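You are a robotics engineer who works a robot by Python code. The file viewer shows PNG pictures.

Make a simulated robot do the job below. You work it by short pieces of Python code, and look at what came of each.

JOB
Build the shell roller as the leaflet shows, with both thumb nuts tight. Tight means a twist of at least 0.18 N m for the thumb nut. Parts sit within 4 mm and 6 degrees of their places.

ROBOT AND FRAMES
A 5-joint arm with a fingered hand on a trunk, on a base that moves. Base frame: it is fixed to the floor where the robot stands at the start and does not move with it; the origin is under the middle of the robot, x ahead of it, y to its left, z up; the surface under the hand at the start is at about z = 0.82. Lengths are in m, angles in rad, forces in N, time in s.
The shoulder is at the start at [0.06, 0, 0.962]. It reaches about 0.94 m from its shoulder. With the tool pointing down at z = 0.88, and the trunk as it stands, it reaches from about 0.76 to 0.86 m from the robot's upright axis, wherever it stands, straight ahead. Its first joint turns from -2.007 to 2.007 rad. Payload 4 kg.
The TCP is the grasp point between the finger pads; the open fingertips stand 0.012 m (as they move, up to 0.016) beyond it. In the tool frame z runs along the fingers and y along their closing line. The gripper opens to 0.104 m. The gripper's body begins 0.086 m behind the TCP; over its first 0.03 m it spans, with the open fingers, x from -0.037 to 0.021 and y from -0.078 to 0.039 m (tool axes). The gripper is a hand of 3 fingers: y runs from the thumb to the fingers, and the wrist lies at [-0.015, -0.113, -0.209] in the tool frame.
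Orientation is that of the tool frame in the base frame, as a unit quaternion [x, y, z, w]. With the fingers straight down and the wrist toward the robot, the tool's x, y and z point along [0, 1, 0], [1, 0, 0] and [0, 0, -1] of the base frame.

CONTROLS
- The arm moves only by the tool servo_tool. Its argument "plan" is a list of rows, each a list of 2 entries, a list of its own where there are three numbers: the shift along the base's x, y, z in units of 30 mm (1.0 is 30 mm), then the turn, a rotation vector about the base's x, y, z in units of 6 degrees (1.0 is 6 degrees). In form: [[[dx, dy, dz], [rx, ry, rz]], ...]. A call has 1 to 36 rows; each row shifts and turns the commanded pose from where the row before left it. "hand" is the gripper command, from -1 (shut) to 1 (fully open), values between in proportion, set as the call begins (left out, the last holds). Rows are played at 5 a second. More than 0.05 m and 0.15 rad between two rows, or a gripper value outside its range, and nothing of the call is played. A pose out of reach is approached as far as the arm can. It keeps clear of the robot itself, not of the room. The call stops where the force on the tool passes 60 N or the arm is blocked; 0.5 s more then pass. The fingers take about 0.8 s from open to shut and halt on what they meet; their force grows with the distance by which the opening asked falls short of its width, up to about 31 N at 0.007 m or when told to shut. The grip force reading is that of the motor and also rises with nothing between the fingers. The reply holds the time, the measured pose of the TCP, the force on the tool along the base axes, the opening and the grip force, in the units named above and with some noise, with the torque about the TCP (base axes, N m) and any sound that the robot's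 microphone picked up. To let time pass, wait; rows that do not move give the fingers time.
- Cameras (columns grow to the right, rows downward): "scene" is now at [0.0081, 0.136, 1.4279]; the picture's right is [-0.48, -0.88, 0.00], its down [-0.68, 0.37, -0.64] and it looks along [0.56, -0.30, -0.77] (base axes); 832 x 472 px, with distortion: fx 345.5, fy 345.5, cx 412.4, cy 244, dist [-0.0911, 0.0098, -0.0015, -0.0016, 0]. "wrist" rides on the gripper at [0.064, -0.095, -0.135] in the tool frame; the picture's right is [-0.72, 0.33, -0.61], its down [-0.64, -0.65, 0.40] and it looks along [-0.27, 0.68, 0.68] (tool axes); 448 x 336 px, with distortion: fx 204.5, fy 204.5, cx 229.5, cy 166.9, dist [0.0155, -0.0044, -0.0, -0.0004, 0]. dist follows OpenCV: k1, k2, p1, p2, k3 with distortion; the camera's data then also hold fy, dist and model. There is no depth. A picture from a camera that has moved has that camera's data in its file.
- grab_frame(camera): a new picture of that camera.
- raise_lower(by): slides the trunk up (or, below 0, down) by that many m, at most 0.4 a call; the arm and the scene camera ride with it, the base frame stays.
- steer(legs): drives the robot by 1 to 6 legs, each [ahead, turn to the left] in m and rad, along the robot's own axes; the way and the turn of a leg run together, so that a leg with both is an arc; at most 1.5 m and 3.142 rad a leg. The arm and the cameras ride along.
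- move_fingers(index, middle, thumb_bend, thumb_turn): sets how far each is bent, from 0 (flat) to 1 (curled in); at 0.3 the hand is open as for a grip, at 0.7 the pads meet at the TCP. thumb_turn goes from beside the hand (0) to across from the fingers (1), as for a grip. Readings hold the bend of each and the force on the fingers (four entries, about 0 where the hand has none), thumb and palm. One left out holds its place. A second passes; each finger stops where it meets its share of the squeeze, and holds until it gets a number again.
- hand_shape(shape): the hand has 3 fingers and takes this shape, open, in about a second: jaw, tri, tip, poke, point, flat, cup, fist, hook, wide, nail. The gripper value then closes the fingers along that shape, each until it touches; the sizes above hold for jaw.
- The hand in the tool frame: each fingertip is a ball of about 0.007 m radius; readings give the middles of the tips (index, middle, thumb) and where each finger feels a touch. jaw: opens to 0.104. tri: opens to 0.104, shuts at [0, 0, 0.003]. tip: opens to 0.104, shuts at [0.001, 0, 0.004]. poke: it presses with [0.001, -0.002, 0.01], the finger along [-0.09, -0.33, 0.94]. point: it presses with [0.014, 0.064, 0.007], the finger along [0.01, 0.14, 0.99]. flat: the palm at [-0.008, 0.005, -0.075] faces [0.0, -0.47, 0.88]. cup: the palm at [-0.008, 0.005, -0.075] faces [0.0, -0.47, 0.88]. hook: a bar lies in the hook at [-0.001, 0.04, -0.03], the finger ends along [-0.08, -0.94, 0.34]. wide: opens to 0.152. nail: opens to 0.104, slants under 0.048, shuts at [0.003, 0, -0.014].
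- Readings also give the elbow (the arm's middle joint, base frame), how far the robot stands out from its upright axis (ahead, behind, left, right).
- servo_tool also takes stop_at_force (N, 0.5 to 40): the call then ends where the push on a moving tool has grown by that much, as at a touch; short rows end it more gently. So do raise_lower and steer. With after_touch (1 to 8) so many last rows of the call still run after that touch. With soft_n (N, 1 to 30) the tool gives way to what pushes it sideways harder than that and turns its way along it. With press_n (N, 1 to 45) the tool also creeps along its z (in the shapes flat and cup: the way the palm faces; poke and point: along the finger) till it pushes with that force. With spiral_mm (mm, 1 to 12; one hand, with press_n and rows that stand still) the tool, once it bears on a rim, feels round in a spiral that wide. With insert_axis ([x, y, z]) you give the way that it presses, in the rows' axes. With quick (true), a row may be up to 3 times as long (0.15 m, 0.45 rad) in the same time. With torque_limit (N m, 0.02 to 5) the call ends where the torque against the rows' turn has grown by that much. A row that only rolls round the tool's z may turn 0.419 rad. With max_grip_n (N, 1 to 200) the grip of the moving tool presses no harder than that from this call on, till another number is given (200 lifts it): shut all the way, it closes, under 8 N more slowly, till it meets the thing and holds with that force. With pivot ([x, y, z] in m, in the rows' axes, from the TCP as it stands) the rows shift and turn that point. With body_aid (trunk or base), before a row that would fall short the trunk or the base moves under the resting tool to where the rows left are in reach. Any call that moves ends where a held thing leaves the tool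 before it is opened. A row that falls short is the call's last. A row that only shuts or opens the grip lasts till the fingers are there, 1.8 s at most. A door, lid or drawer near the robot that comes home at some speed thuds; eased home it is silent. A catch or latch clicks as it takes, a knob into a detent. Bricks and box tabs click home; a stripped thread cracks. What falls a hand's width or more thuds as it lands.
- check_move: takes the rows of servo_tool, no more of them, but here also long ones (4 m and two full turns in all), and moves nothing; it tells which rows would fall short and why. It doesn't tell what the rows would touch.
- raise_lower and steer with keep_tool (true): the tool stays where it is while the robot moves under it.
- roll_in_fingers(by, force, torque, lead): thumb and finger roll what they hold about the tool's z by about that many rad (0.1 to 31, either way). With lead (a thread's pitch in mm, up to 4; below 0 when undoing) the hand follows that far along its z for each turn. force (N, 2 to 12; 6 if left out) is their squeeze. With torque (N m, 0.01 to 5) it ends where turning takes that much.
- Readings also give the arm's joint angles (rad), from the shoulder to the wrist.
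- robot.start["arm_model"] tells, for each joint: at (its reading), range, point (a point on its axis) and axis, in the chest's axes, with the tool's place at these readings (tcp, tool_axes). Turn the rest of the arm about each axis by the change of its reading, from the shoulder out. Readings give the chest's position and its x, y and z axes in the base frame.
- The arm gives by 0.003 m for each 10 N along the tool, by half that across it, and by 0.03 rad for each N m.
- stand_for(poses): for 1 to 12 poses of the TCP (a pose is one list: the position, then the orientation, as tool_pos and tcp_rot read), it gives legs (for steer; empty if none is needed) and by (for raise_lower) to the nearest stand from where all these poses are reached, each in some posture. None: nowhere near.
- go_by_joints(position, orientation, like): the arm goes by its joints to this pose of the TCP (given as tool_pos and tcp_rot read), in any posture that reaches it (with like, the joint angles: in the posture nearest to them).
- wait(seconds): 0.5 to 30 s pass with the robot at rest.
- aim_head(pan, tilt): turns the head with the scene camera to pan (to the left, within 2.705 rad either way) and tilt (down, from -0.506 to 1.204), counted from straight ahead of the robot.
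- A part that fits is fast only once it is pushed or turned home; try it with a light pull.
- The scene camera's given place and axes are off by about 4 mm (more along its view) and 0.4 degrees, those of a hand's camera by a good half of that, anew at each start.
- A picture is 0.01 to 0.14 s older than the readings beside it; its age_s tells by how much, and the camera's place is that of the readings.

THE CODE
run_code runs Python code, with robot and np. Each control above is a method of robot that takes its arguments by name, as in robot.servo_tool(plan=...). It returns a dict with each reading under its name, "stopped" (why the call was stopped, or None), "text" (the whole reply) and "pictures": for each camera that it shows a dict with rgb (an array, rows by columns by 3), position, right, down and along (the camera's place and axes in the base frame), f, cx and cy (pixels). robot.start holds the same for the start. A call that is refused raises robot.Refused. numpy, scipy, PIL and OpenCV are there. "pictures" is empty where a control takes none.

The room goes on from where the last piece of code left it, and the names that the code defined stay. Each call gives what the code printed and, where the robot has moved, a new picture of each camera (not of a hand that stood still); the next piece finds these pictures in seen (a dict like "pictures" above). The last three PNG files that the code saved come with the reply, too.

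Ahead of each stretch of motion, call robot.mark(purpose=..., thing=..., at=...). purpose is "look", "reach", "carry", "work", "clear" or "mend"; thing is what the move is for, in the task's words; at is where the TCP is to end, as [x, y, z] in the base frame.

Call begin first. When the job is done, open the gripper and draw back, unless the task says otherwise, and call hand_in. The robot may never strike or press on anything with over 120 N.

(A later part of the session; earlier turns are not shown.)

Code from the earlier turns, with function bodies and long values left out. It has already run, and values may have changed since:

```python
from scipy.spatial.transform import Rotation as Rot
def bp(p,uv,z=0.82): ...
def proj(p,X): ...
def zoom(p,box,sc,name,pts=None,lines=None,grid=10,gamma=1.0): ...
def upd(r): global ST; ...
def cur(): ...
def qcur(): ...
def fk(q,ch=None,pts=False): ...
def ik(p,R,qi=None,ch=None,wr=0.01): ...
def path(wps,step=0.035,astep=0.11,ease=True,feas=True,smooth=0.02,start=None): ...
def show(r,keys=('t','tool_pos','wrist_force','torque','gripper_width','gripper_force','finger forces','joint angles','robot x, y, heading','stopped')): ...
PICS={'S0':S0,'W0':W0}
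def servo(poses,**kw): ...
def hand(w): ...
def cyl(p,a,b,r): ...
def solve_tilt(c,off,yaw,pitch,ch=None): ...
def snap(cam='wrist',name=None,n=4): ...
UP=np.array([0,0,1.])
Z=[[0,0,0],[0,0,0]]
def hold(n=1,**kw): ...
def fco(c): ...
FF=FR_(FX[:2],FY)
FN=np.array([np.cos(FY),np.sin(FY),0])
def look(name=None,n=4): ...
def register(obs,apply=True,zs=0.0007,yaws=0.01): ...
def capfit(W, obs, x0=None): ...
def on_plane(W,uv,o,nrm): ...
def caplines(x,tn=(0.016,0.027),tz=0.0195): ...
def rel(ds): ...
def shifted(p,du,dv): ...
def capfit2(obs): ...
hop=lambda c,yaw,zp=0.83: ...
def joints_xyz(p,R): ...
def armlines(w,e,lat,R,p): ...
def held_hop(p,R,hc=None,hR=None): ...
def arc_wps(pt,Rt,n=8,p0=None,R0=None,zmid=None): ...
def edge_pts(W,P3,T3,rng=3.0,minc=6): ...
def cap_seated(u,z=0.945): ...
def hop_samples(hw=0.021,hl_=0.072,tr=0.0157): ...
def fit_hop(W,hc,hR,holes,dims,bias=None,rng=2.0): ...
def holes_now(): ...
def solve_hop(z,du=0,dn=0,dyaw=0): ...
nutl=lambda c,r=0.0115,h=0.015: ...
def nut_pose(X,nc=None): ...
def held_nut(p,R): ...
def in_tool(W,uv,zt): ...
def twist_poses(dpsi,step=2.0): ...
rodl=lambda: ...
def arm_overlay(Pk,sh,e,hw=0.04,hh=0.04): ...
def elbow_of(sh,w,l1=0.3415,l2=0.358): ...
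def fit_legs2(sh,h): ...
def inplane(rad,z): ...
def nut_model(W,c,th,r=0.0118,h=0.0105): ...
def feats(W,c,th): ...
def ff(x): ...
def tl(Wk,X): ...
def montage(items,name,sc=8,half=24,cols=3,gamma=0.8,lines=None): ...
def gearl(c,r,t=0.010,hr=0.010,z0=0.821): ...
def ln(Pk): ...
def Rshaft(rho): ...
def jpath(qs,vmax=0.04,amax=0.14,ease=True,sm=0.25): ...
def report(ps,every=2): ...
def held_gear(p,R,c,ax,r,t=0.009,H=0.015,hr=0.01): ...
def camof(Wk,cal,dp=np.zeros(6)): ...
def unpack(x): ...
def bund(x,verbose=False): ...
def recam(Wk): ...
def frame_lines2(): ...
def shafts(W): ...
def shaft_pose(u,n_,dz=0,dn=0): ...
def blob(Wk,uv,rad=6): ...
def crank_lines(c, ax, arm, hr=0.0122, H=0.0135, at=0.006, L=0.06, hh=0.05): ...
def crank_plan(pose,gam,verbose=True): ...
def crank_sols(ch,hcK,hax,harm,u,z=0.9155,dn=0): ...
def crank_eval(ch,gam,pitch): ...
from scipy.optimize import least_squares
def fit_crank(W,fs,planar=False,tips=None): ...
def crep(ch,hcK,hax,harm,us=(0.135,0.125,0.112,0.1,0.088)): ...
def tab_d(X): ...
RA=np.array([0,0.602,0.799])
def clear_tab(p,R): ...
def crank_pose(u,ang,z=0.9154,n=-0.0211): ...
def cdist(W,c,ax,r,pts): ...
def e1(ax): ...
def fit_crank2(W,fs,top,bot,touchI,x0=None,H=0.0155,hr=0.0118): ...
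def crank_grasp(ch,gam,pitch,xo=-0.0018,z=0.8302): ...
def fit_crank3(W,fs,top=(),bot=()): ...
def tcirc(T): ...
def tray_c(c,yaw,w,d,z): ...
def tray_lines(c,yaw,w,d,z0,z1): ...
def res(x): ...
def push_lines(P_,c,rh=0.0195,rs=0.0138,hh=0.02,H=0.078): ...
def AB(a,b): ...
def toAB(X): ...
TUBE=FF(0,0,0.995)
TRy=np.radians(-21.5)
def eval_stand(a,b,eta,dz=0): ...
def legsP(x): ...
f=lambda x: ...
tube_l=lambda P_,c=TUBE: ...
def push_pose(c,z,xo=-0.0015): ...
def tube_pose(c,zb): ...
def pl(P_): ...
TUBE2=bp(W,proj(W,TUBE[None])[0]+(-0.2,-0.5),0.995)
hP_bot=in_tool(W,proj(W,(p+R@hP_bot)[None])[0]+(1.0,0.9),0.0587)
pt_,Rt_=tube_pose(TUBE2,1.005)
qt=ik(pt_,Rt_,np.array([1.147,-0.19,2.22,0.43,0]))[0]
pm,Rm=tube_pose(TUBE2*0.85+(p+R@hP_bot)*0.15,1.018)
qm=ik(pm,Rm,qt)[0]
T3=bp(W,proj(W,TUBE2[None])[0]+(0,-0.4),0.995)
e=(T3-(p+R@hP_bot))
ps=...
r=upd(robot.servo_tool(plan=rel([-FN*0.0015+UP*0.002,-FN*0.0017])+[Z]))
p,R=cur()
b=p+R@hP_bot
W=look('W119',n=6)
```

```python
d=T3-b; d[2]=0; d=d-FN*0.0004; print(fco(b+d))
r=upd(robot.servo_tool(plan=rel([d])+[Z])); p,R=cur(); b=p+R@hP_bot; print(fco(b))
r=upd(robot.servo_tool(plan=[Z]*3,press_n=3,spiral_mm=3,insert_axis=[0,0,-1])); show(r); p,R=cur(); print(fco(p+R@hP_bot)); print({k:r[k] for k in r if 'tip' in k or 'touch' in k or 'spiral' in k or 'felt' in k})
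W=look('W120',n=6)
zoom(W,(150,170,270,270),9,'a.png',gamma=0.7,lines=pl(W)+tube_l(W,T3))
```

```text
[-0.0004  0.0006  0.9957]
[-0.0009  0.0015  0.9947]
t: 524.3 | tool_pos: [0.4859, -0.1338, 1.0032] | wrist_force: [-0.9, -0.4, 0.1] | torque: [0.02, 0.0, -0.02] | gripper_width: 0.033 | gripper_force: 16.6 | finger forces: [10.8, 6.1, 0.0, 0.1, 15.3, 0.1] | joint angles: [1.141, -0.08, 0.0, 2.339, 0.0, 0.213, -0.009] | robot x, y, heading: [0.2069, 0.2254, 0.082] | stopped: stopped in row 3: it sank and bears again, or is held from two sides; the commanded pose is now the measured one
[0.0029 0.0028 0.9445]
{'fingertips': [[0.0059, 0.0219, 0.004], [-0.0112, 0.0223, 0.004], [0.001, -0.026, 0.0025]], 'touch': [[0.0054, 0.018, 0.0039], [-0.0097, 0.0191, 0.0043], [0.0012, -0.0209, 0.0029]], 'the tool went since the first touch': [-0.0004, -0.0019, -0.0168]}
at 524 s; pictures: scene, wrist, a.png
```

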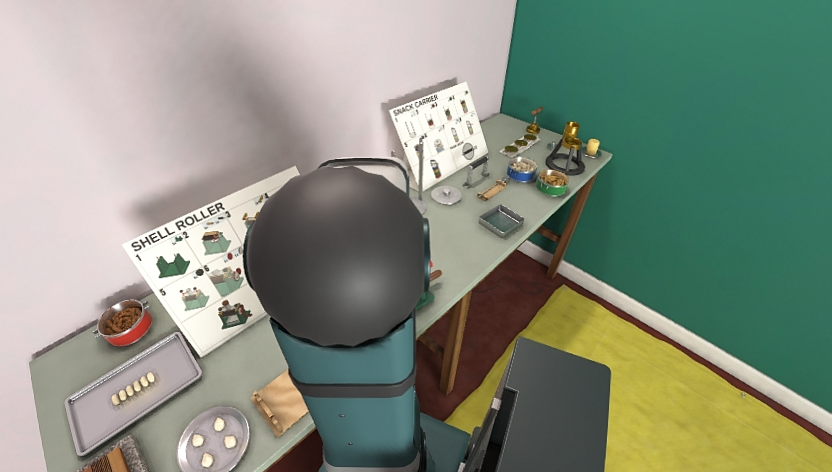

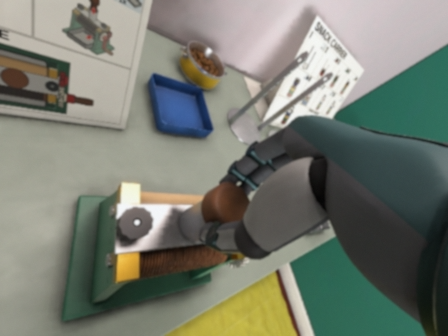

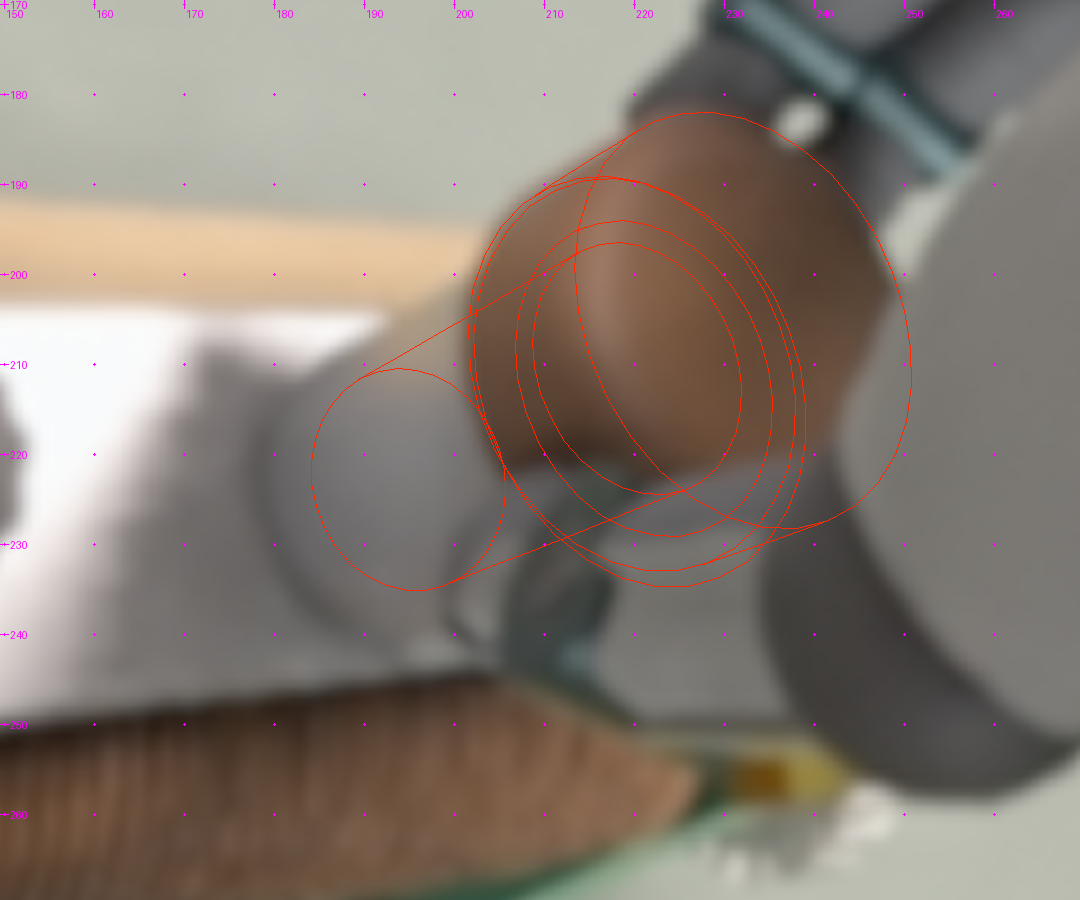

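```python
o_=[(478,218),(499.5,203.8),(524.3,218.2),(502.3,233.2)]
s=least_squares(lambda x:(proj(PICS['SJ2'],tray_c(x[:2],x[2],x[3],x[4],0.846))-o_).ravel(),[0.33,-0.58,-0.37,0.11,0.105]); print(s.x,np.degrees(s.x[2]),np.round(s.fun,1))
TRc=s.x[:2].copy()
def tray_grasp(z,pitch=5,c=None,yaw=None,half=0.0548):
    c=TRc if c is None else c; yaw=TRy if yaw is None else yaw
    uu=np.array([np.sin(yaw),-np.cos(yaw)]); return solve_tilt(np.r_[c-uu*half,z],np.array([-0.001,0,0.0035]),yaw-np.pi/2,np.radians(pitch))
pw,Rw,t=tray_grasp(0.885); print(np.degrees(t))
qw=ik(pw,Rw,np.array([1.55,0.9,1.3,0,0.55]))[0]
p,R=cur(); qa=ik(p+UP*0.05+np.r_[AB(0.0,-0.015),0],R,qcur())[0]
Xm=np.r_[AB(0.48,-0.22),1.02]; qm=ik(Xm,fk(qa*0.5+qw*0.5)[1],qa*0.5+qw*0.5)[0]
ps=jpath([qa,qm,qw],sm=0.25); print(len(ps)); report(ps,1)
```

```text
[ 0.3319 -0.5758 -0.3533  0.1145  0.1007] -20.244798667081273 [-0.2 -0.2  0.2  0.2 -0.2 -0.2  0.2  0.1]
23.461908095052333
15
tipI[  11   28 1006] tipT[ -16  -20 1005] knuck[  34   41 1067] thb[ -36  -45 1085] cam[-116  -41 1155] wrist[ -58  -99 1223]
tipI[  22   30 1033] tipT[  -6  -18 1033] knuck[  44   43 1095] thb[ -26  -43 1112] cam[-107  -37 1182] wrist[ -50  -96 1250]
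tipI[  58   37 1041] tipT[  26   -8 1040] knuck[  82   47 1103] thb[   5  -33 1119] cam[ -74  -23 1190] wrist[ -21  -88 1256]
tipI[  96   42 1039] tipT[  61    0 1037] knuck[ 121   48 1101] thb[  38  -26 1115] cam[ -40  -11 1188] wrist[   9  -82 1251]
tipI[ 134   44 1035] tipT[  95    4 1032] knuck[ 160   46 1096] thb[  71  -21 1110] cam[  -4   -3 1183] wrist[  39  -79 1244]
tipI[ 172   42 1029] tipT[ 130    6 1025] knuck[ 198   41 1090] thb[ 105  -20 1102] cam[  31    3 1177] wrist[  68  -78 1236]
tipI[ 209   39 1021] tipT[ 165    6 1017] knuck[ 235   34 1082] thb[ 138  -20 1094] cam[  67    6 1169] wrist[  98  -79 1225]
tipI[ 245   39 1011] tipT[ 199    9 1006] knuck[ 272   30 1071] thb[ 171  -17 1082] cam[ 102   11 1159] wrist[ 128  -78 1212]
tipI[280  42 997] tipT[232  16 992] knuck[ 306   29 1057] thb[ 203  -12 1068] cam[ 137   18 1146] wrist[ 157  -74 1196]
tipI[313  48 981] tipT[263  25 975] knuck[ 339   31 1040] thb[ 233   -4 1050] cam[ 170   27 1130] wrist[ 185  -68 1176]
tipI[344  53 961] tipT[293  33 955] knuck[ 370   32 1020] thb[ 262    3 1029] cam[ 202   35 1112] wrist[ 211  -63 1154]
tipI[374  56 940] tipT[321  39 934] knuck[399  31 997] thb[ 290    8 1006] cam[ 232   40 1091] wrist[ 236  -60 1129]
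tipI[402  56 916] tipT[349  43 910] knuck[426  28 971] thb[316  11 981] cam[ 261   42 1068] wrist[ 259  -59 1101]
tipI[424  55 895] tipT[369  45 889] knuck[446  24 950] thb[335  12 960] cam[ 283   43 1048] wrist[ 277  -60 1078]
tipI[435  54 883] tipT[381  45 877] knuck[457  21 937] thb[346  12 947] cam[ 294   42 1036] wrist[ 286  -61 1064]
tipI[435  54 883] tipT[381  45 877] knuck[457  21 937] thb[346  12 947] cam[ 294   42 1036] wrist[ 286  -61 1064]
at 524 s; pictures: none, as the robot has not moved
```

```python
robot.mark(purpose='clear',thing='pusher',at=(p+UP*0.035).tolist())
r=upd(robot.servo_tool(plan=[Z]+rel([UP*0.012,UP*0.023]),hand=hand(0.06),max_grip_n=200)); show(r)
W=look('W121',n=4); zoom(W,(130,170,270,290),7,'a.png',gamma=0.7,lines=cyl(W,T3+UP*0.018,T3,0.02))
robot.mark(purpose='reach',thing='grey tray',at=tray_grasp(0.835)[0].tolist())
ps=jpath([qm,qw],sm=0.3); print([round(p_[2],3) for p_,R_ in ps])
r=servo(ps,hand=hand(0.032))
W=look('W122',n=6); S=snap('scene','SJ4')
zoom(W,(100,120,448,336),3.5,'b.png',gamma=0.8,lines=tray_lines(TRc,TRy,0.111,0.105,0.821,0.846))
```

```text
t: 526.2 | tool_pos: [0.4844, -0.1317, 1.0386] | wrist_force: [0.8, -0.5, 0.4] | torque: [0.02, 0.0, -0.04] | gripper_width: 0.0597 | gripper_force: 0.0 | finger forces: [0.1, 0.0, 0.0, 0.1, 0.1, 0.0] | joint angles: [1.143, -0.143, 0.0, 2.288, 0.0, 0.325, -0.009] | robot x, y, heading: [0.2068, 0.2254, 0.082] | stopped: None
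[np.float64(1.037), np.float64(1.038), np.float64(1.038), np.float64(1.036), np.float64(1.032), np.float64(1.026), np.float64(1.017), np.float64(1.005), np.float64(0.988), np.float64(0.969), np.float64(0.946), np.float64(0.922), np.float64(0.901), np.float64(0.889)]
t: 529.5 | tool_pos: [0.3514, -0.5281, 0.8851] | wrist_force: [-0.2, 0.4, 0.9] | torque: [-0.01, -0.01, 0.0] | gripper_width: 0.0315 | gripper_force: 0.1 | finger forces: [0.0, 0.0, 0.1, 0.1, 0.0, 0.0] | joint angles: [1.578, 0.934, 0.0, 1.255, 0.0, 0.124, 0.572] | robot x, y, heading: [0.2068, 0.2254, 0.082] | stopped: None
  err [-0.2451 -3.6257 -3.595 ] [-0.2244 -0.0264 -0.1921]
at 530 s; pictures: scene, wrist, a.png, b.png
```

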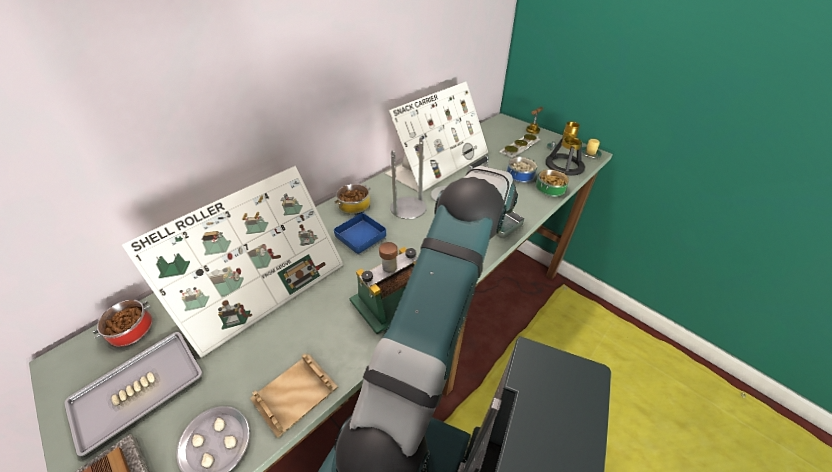

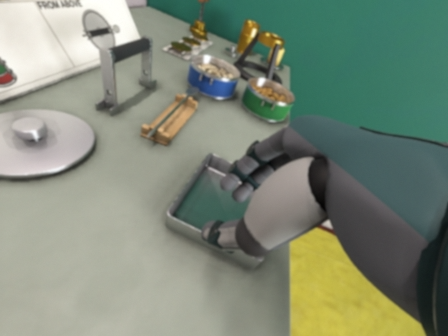

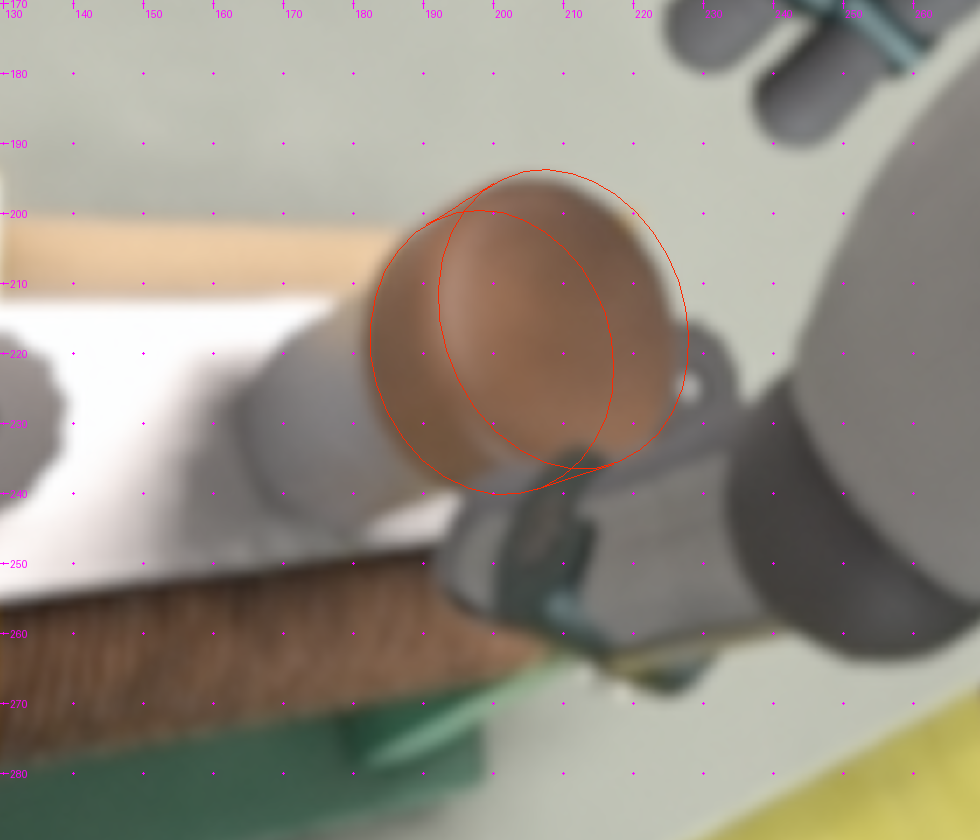

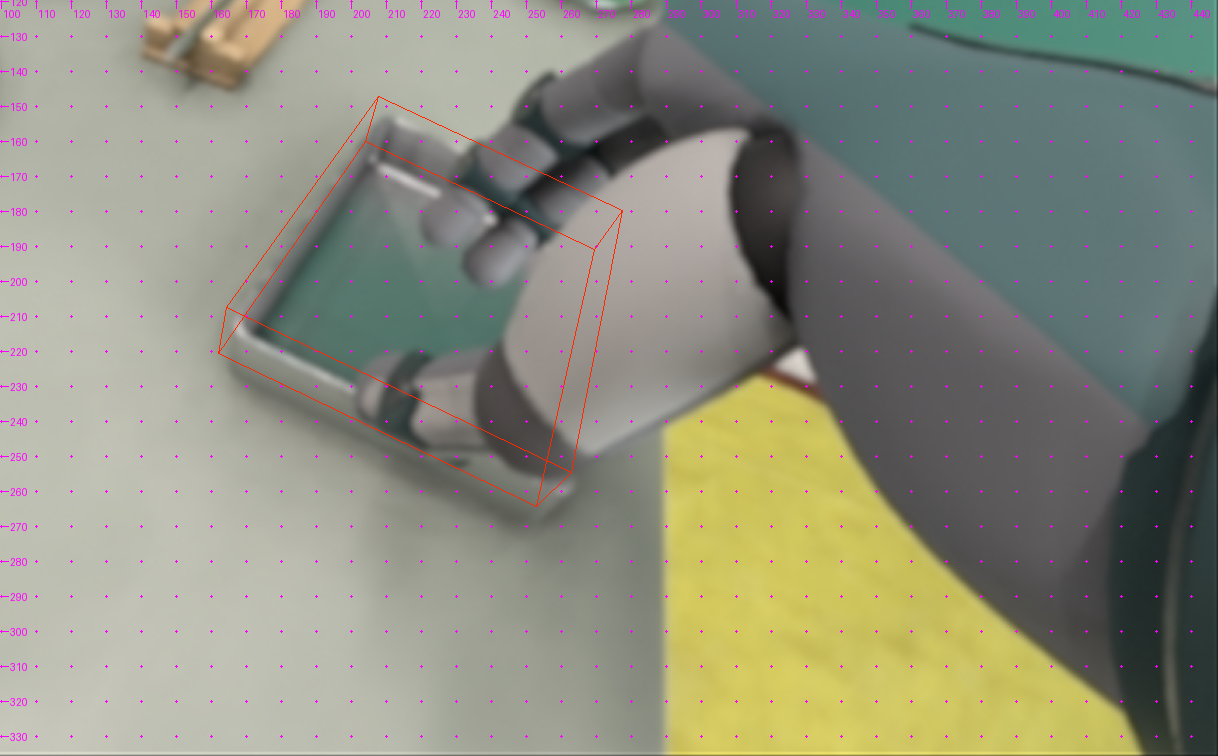

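```python
zoom(W,(150,140,280,280),8,'a.png',gamma=0.8)
```

```text
at 530 s; pictures: a.png
```

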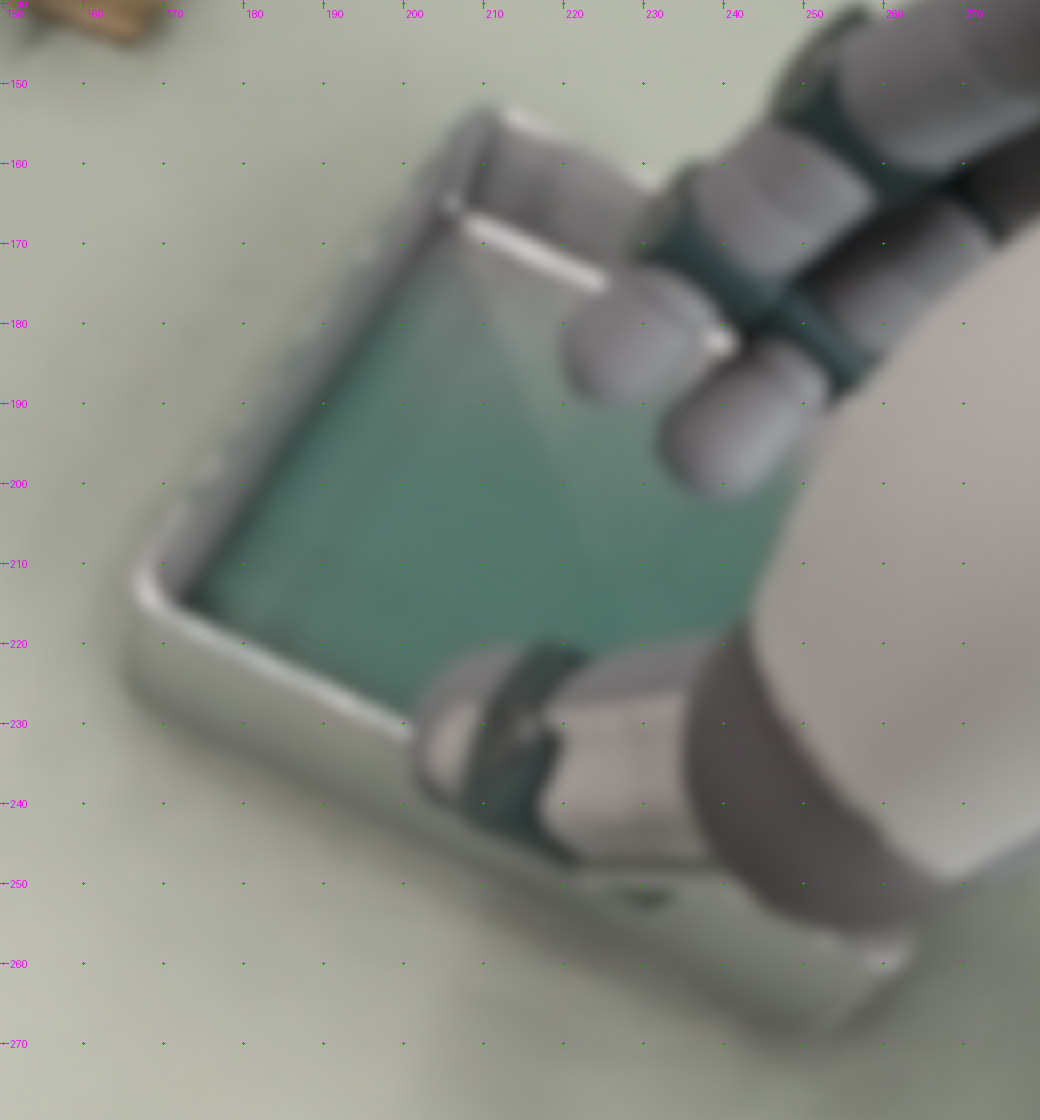

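```python
def ldist(P_,A,B,pts):
    L=proj(P_,np.linspace(A,B,3)); d=L[2]-L[0]; d/=np.linalg.norm(d); nn=np.array([-d[1],d[0]])
    return (np.array(pts,float)-(L[0]+L[1]*2+L[2])/4)@nn
E122={(3,0):[(172,216.5),(186,223.5),(200,231),(258,259.5)],(0,1):[(170,206),(183,188),(196,170),(206,156)],(1,2):[(214,154),(230,162)],(2,3):[(263,256)]}
def res(x):
    C_=tray_c(x[:2],x[2],x[3],x[4],x[5]); return np.r_[np.concatenate([ldist(W,C_[i],C_[j],v) for (i,j),v in E122.items()])/0.5,(x[5]-0.846)/0.002,(x[3]-0.110)/0.002,(x[4]-0.104)/0.002]
s=least_squares(res,[0.333,-0.572,TRy,0.11,0.104,0.846],x_scale=[.001,.001,.01,.001,.001,.001]); print(np.round(s.x,4),np.degrees(s.x[2]),np.round(s.fun,1))
TRx=s.x.copy()
zoom(W,(150,140,280,280),8,'a.png',gamma=0.8,lines=tray_lines(TRx[:2],TRx[2],TRx[3],TRx[4],0.821,TRx[5]))
```

```text
[ 0.3315 -0.5691 -0.3901  0.1096  0.1025  0.8449] -22.34985362114411 [ 0.4  0.3 -0.6  0.   0.3  0.1 -0.  -0.3 -0.2  0.3  0.2 -0.6 -0.2 -0.8]
at 530 s; pictures: a.png
```

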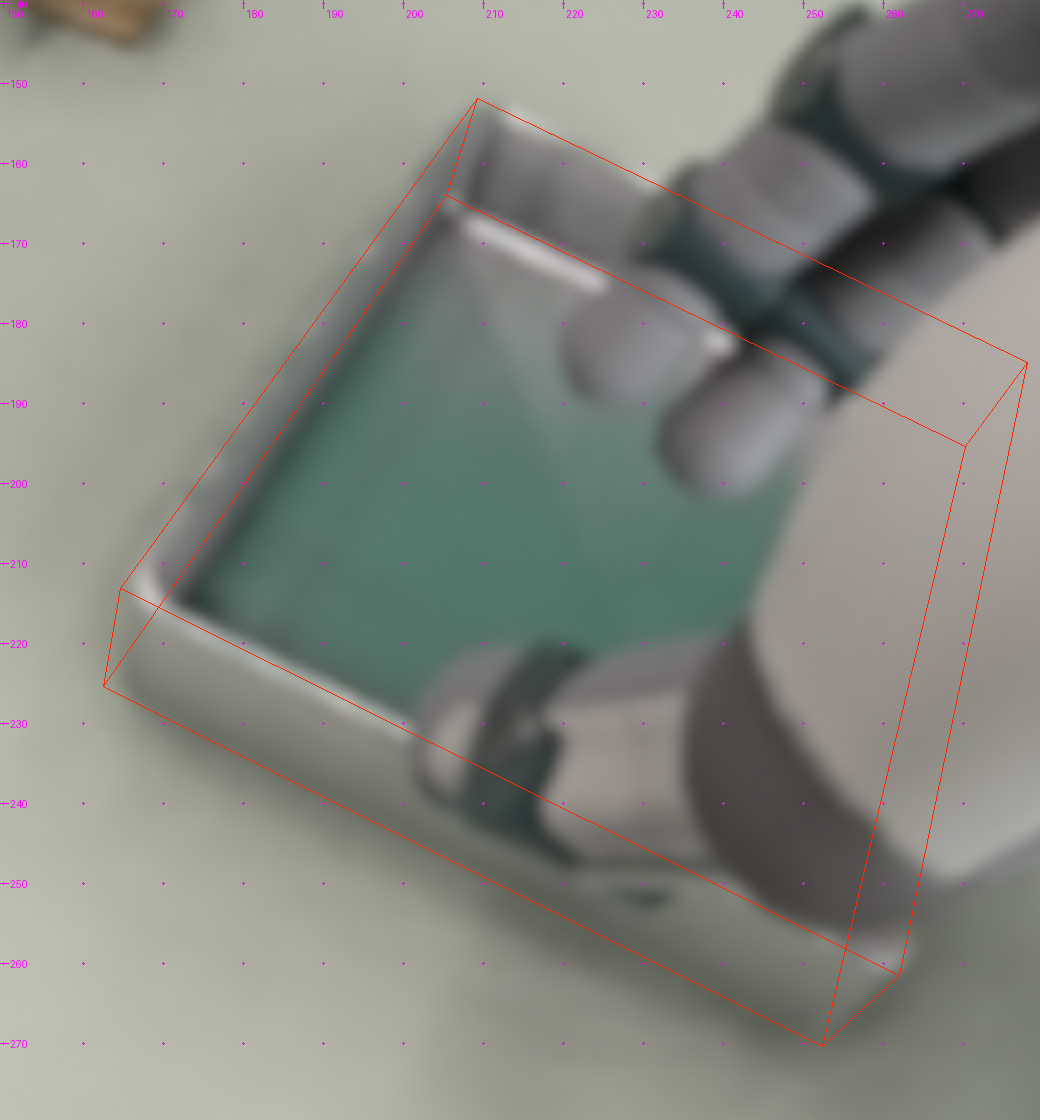

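```python
TRc=TRx[:2].copy(); TRy=TRx[2]
pg,Rg,t=tray_grasp(0.8357,5); print(pg,np.degrees(t),[round((pg+Rg@np.array(t_))[2],4) for t_ in [(0.006,0.008,0.004),(-0.011,0.008,0.004),(0,-0.008,0.003)]])
p1,R1,_=tray_grasp(0.858,5); p2,R2,_=tray_grasp(0.839,5)
ps=path([(p1,R1),(p2,R2)],step=0.015,smooth=0.008)
r=servo(ps+[ps[-1]],hand=hand(0.024)); p,R=cur(); print((pg-p)*1000, R.T@(pg-p)*1000)
W=look('W123',n=6)
zoom(W,(150,110,310,270),6,'a.png',gamma=0.8,lines=tray_lines(TRx[:2],TRx[2],TRx[3],TRx[4],0.821,TRx[5]))
```

```text
[ 0.352  -0.5179  0.8393] 24.433993750653084 [np.float64(0.8388), np.float64(0.8318), np.float64(0.8359)]
t: 530.9 | tool_pos: [0.3515, -0.5161, 0.8448] | wrist_force: [0.0, -0.5, -0.5] | torque: [0.02, 0.03, 0.02] | gripper_width: 0.0231 | gripper_force: 0.1 | finger forces: [0.0, 0.1, 0.1, 0.0, 0.0, 0.0] | joint angles: [1.576, 0.974, 0.0, 1.314, 0.0, 0.019, 0.586] | robot x, y, heading: [0.2068, 0.2254, 0.082] | stopped: None
  err [-0.4791  1.8153  2.2135] [-0.023   0.1499  0.1185]
[ 0.4791 -1.8153 -5.5135] [-1.2853  1.0055  5.5911]
at 531 s; pictures: scene, wrist, a.png
```

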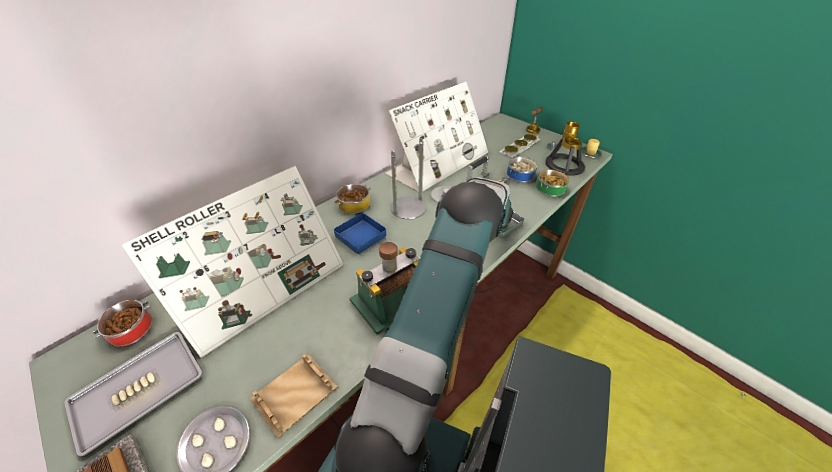

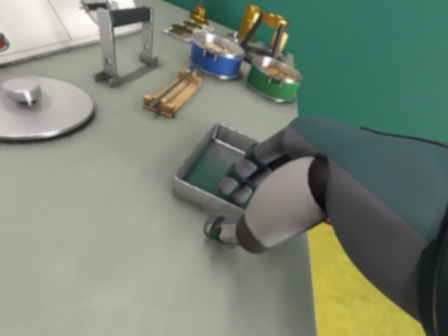

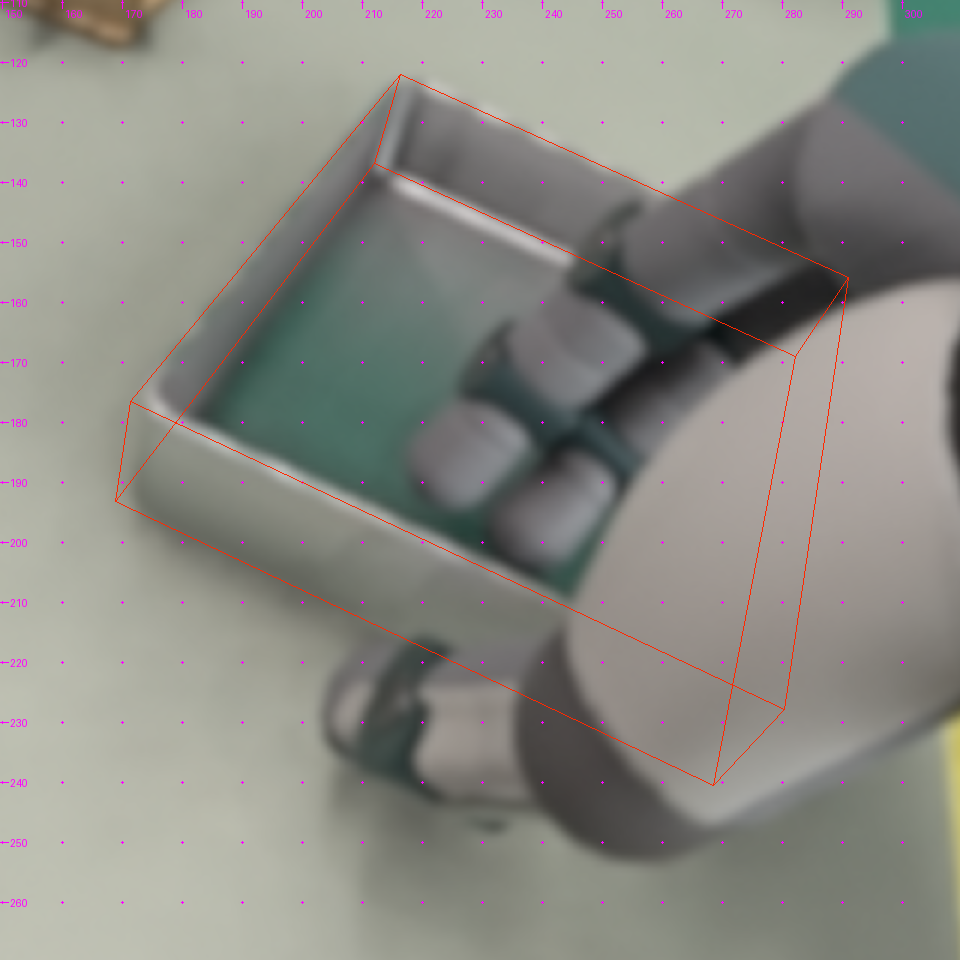

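```python
d=pg-p
r=upd(robot.servo_tool(plan=rel([d*0.6,d*0.4])+[Z],stop_at_force=3)); show(r); print((cur()[0]-pg)*1000)
r=hold(2,hand=-1); print({k:r[k] for k in r if 'tip' in k or 'touch' in k}); p,R=cur()
W=look('W124',n=6)
zoom(W,(150,100,310,260),6,'a.png',gamma=0.8,lines=tray_lines(TRx[:2],TRx[2],TRx[3],TRx[4],0.821,TRx[5]))
```

```text
t: 531.7 | tool_pos: [0.3519, -0.5173, 0.8392] | wrist_force: [0.2, -0.2, 0.3] | torque: [0.02, -0.01, -0.02] | gripper_width: 0.0232 | gripper_force: 0.1 | finger forces: [0.0, 0.0, 0.0, 0.0, 0.0, 0.0] | joint angles: [1.576, 0.988, 0.0, 1.304, 0.0, 0.016, 0.586] | robot x, y, heading: [0.2068, 0.2254, 0.082] | stopped: None
[-0.0791  0.6153 -0.0865]
t: 533.4 | tool_pos: [0.3519, -0.5172, 0.8394] | wrist_force: [-0.8, -0.3, 0.2] | torque: [-0.02, 0.01, -0.01] | gripper_width: 0.0 | gripper_force: 21.7 | finger forces: [15.3, 6.6, 0.0, 0.1, 21.8, 0.1] | joint angles: [1.576, 0.988, 0.0, 1.306, 0.0, 0.016, 0.588] | robot x, y, heading: [0.2068, 0.2254, 0.082] | stopped: None
{'fingertips': [[0.0074, 0.0041, 0.0037], [-0.0115, 0.0053, 0.0036], [-0.0009, -0.0068, 0.0022]], 'touch': [[0.0061, -0.0003, 0.0048], [-0.0127, 0.0011, 0.0029], [0.001, -0.0029, 0.0033]]}
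at 533 s; pictures: scene, wrist, a.png
```

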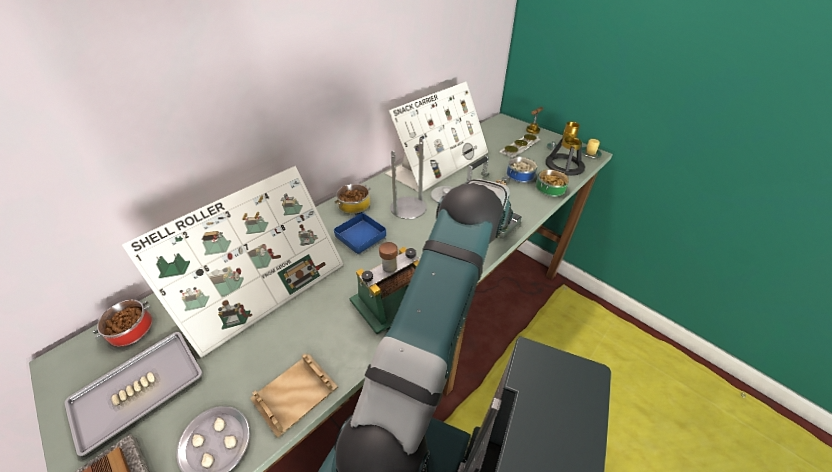

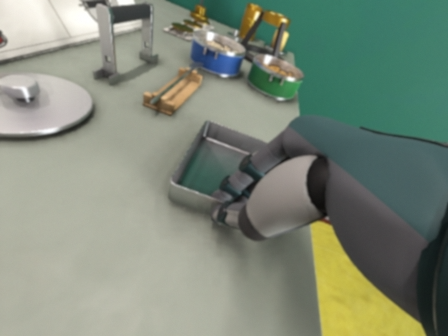

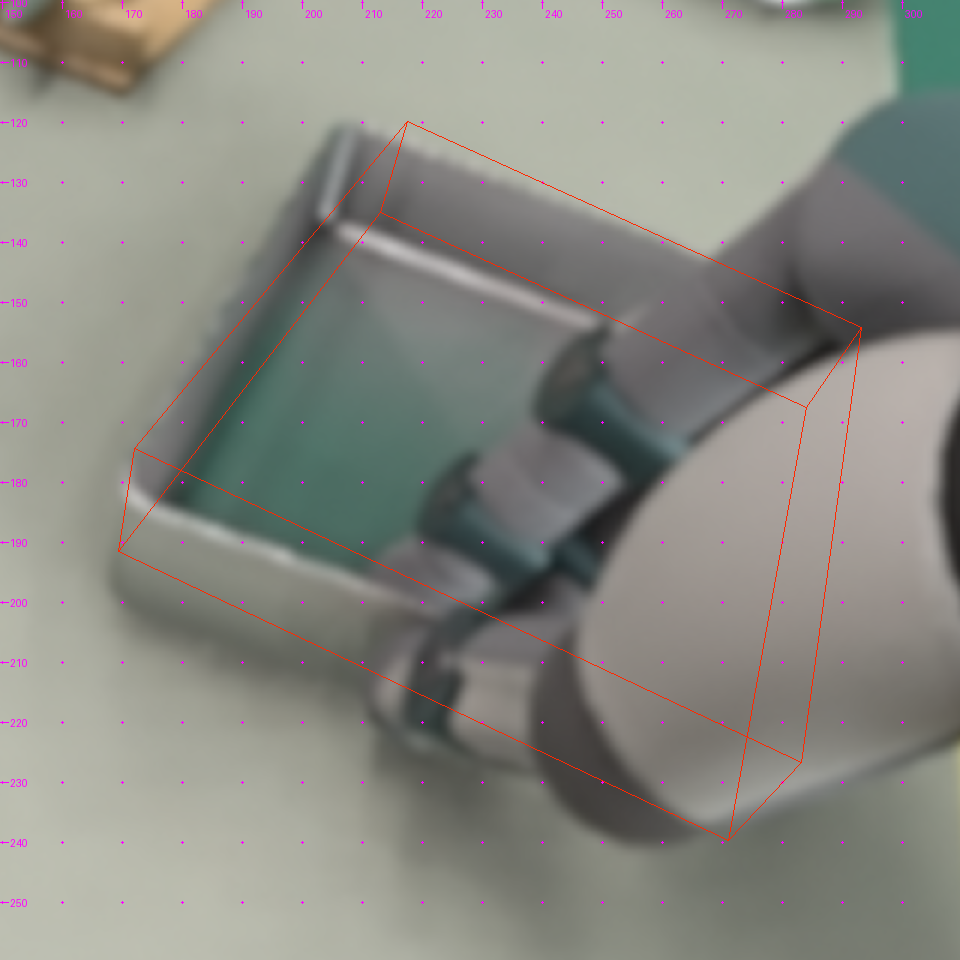

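```python
robot.mark(purpose='carry',thing='grey tray',at=FF(0,-0.105,0.857).tolist())
r=upd(robot.servo_tool(plan=rel([UP*0.006,UP*0.012,UP*0.014,UP*0.008])+[Z])); show(r); print({k:r[k] for k in r if 'tip' in k or 'touch' in k})
W=look('W125',n=6)
zoom(W,(150,100,290,240),7,'a.png',gamma=0.8)
zoom(PICS['W124'],(150,100,290,240),7,'b.png',gamma=0.8)
```

```text
t: 534.6 | tool_pos: [0.3518, -0.5188, 0.8805] | wrist_force: [-0.2, -0.2, -0.2] | torque: [0.05, -0.01, 0.0] | gripper_width: 0.0 | gripper_force: 31.7 | finger forces: [19.6, 9.7, 0.0, 0.1, 29.0, 0.1] | joint angles: [1.576, 0.913, 0.0, 1.314, 0.0, 0.082, 0.588] | robot x, y, heading: [0.2068, 0.2254, 0.082] | stopped: None
{'fingertips': [[0.0058, 0.0047, 0.0039], [-0.0082, 0.0059, 0.0033], [-0.0009, -0.0068, 0.0022]], 'touch': [[0.0061, -0.0003, 0.0028], [-0.008, 0.0019, 0.0015], [-0.0001, -0.0016, 0.0027]]}
at 535 s; pictures: scene, wrist, a.png, b.png
```

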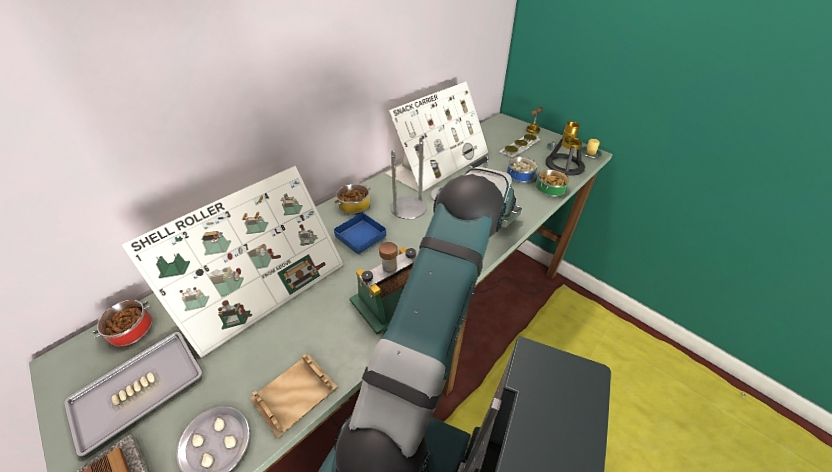

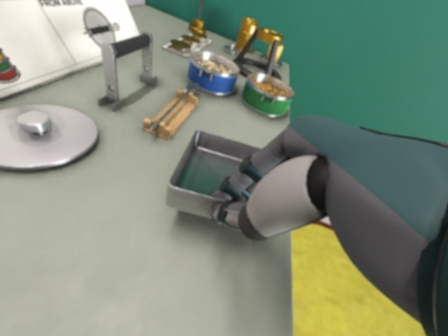

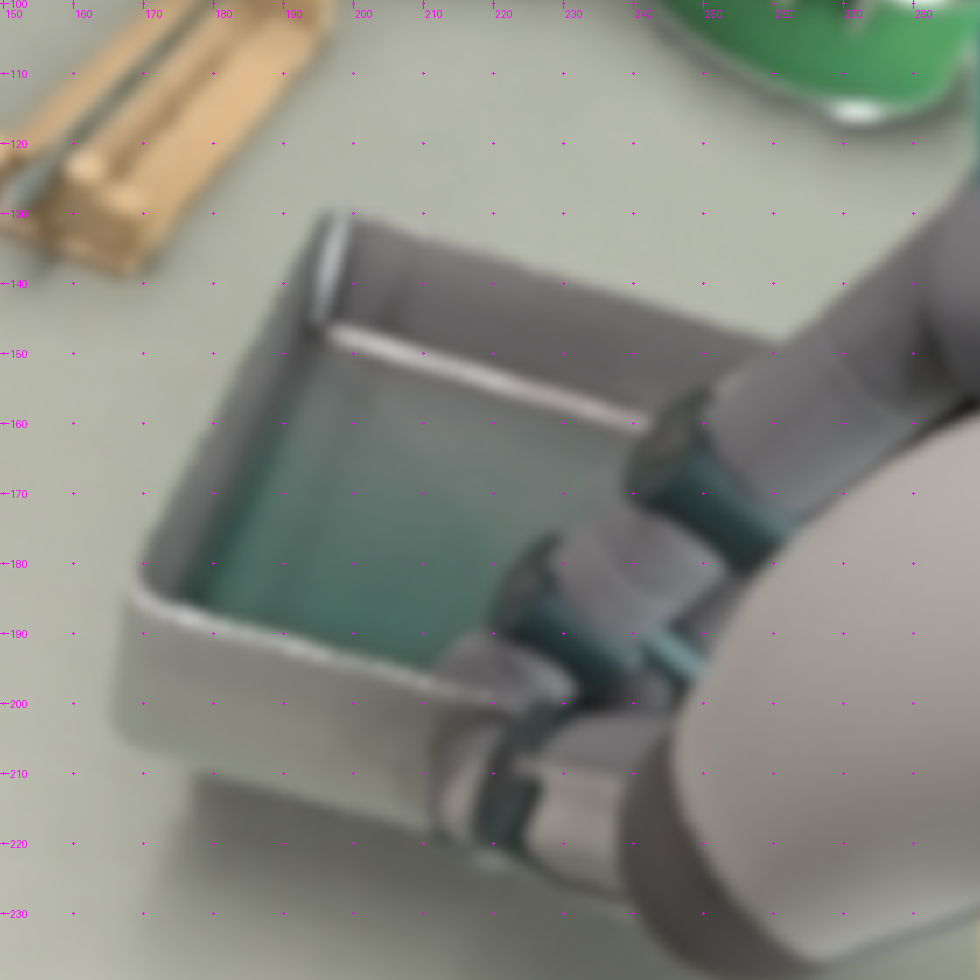

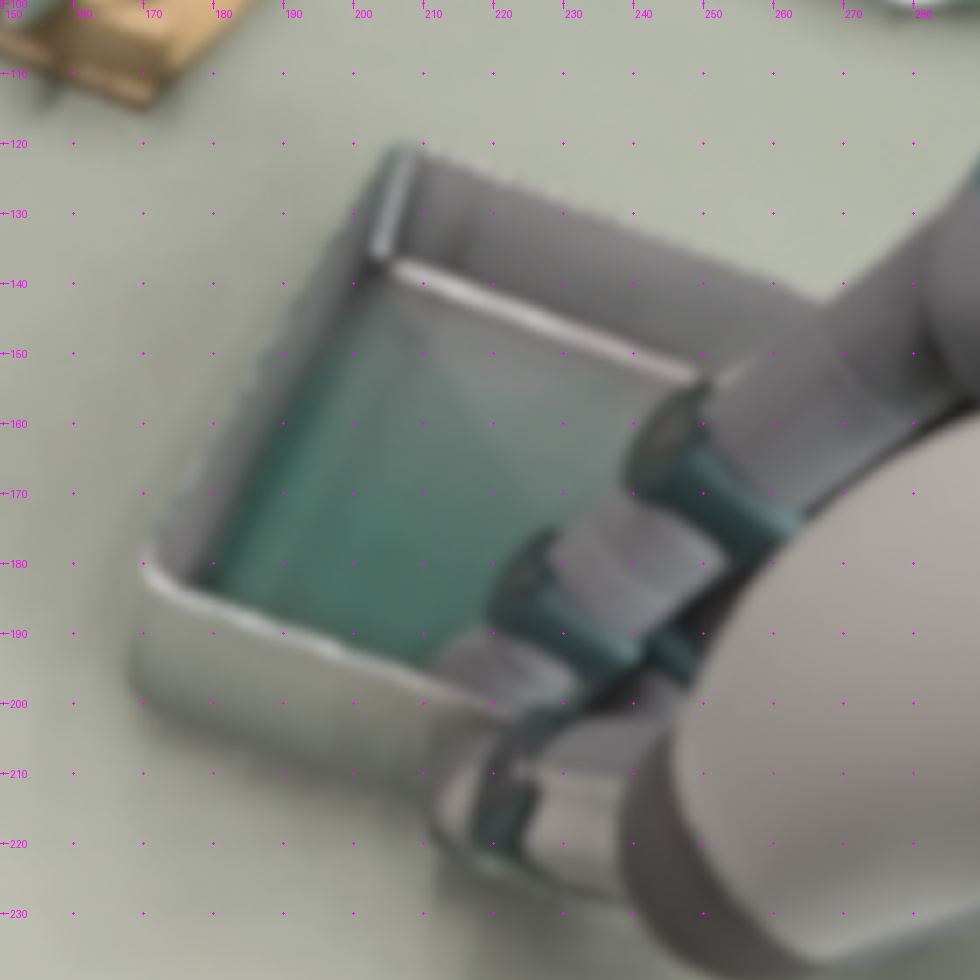

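```python
TL,TW,TH=0.1096,0.1025,0.024
# tray frame: x=right, y=into tray, z=up; origin mid of pinched rim
def TE(k,hl=(0.004,0.0215)):
    w=TW/2
    return {'near':([-w,0,0],[w,0,0]),'left':([-w-0.0008,0,0],[-w-0.0008,TL,0]),'far':([-w,TL+0.0005,0.0003],[w,TL+0.0005,0.0003]),'hl':([-w,TL-hl[0],-hl[1]],[w,TL-hl[0],-hl[1]]),
            'bot':([-w,-0.0003,-TH+0.0007],[w,-0.0003,-TH+0.0007]),'right':([w,0,0],[w,TL,0])}[k]
def tray_res(P_,c,M,E,hl):
    return np.concatenate([ldist(P_,c+M@np.array(TE(k,hl)[0]),c+M@np.array(TE(k,hl)[1]),v) for k,v in E.items()])
def Myaw(y): return np.array([[np.sin(y),np.cos(y),0],[-np.cos(y),np.sin(y),0],[0,0,1]])
E124={'near':[(176,184.7),(196,192.2),(214,198.7)],'left':[(171.5,176),(187,149),(203.5,122.5)],'far':[(212,121.3),(238,131.5),(265,142.3)],'hl':[(207,138),(228,146),(248,153.3)]}
B=PICS['W124']
s=least_squares(lambda x:tray_res(B,np.r_[x[:2],0.8449],Myaw(x[2]),E124,(x[3],0.0215)),[0.352,-0.518,np.radians(-105),0.004],x_scale=[.001,.001,.01,.001]); print(s.x,np.degrees(s.x[2]),np.round(s.fun,1))
HL=(s.x[3],0.0215); pB,RB=B['tool']; TC0=RB.T@(np.r_[s.x[:2],0.8449]-pB); TM0=RB.T@Myaw(s.x[2]); print(TC0,TM0)
PIN_t=np.array([0,-0.001,0.003]); PIN=TM0.T@(PIN_t-TC0); print(PIN)
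def fit_tray(W,E,x0=None):
    p,R=W['tool']
    def pose(x):
        Mt=Rot.from_rotvec(x[3:]).as_matrix()@TM0; ct=PIN_t+x[:3]-Mt@PIN; return ct,Mt
    def res(x):
        ct,Mt=pose(x); return np.r_[tray_res(W,p+R@ct,R@Mt,E,HL)/0.4,x[:3]/np.array([0.001,0.0005,0.001])]
    s=least_squares(res,np.zeros(6) if x0 is None else x0,x_scale=[.001]*3+[.02]*3); ct,Mt=pose(s.x); M=R@Mt
    print('res',np.round(s.fun,1)); print('x',np.round(s.x[:3]*1000,1),np.round(np.degrees(s.x[3:]),1),'sd',np.round(np.sqrt(np.diag(np.linalg.inv(s.jac.T@s.jac)))*np.r_[[1000]*3,[57.3]*3],1))
    print('heading',np.degrees(np.arctan2(M[1,1],M[0,1])),'nose up',np.degrees(np.arcsin(M[2,1])),'right up',np.degrees(np.arcsin(M[2,0])))
    return ct,Mt
def tl(c,M):
    w=TW/2; a=np.array([[-w,0,0],[w,0,0],[w,TL,0],[-w,TL,0],[-w,0,0]]); b=a-[0,0,TH]
    return [c+a@M.T,c+b@M.T]+[c+np.array([a[i],b[i]])@M.T for i in range(4)]
E125={'near':[(174,187.3),(192,192),(211,197),(220,199.3)],'left':[(169.5,179),(181,157.5),(194.5,133)],'far':[(204,131.7),(230,139.5),(258,148.3)],'hl':[(198,147.5),(220,153.8),(241,159.5)],'bot':[(172,208),(190,213),(208,217.7)]}
tc,tM=fit_tray(W,E125); p,R=W['tool']
zoom(W,(150,100,290,240),7,'a.png',gamma=0.8,lines=tl(p+R@tc,R@tM))
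a=tM.T@RA; print('roll axis in tray frame',a,'psi',np.degrees(np.arctan2(-a[0],a[1])))
```

```text
[ 0.3521 -0.5149 -1.8424  0.0056] -105.55986917016384 [-0.4 -0.1 -0.1  0.5 -0.4 -0.2  0.1  0.4  0.9 -0.   0.1 -0.1]
[ 0.0012 -0.0011 -0.0052] [[-0.9089  0.0691  0.4112]
 [ 0.1152  0.9894  0.0885]
 [-0.4007  0.1279 -0.9072]]
[-0.0022  0.0011 -0.008 ]
res [-0.3 -0.7 -1.1 -1.4 -0.  -0.2  0.5  0.6  0.7  1.7 -0.9 -1.2 -2.1  1.
  1.7  1.7 -0.1 -0.3 -1.1]
x [-0.1 -0.2 -1.1] [ 9.  -2.6 -1. ] sd [0.3 0.4 0.7 0.3 0.5 0.3]
heading -101.29006213088041 nose up -8.170533482057596 right up 1.787297080230745
roll axis in tray frame [-0.2153  0.8019 -0.558 ] psi 15.031530988138686
at 535 s; pictures: a.png
```

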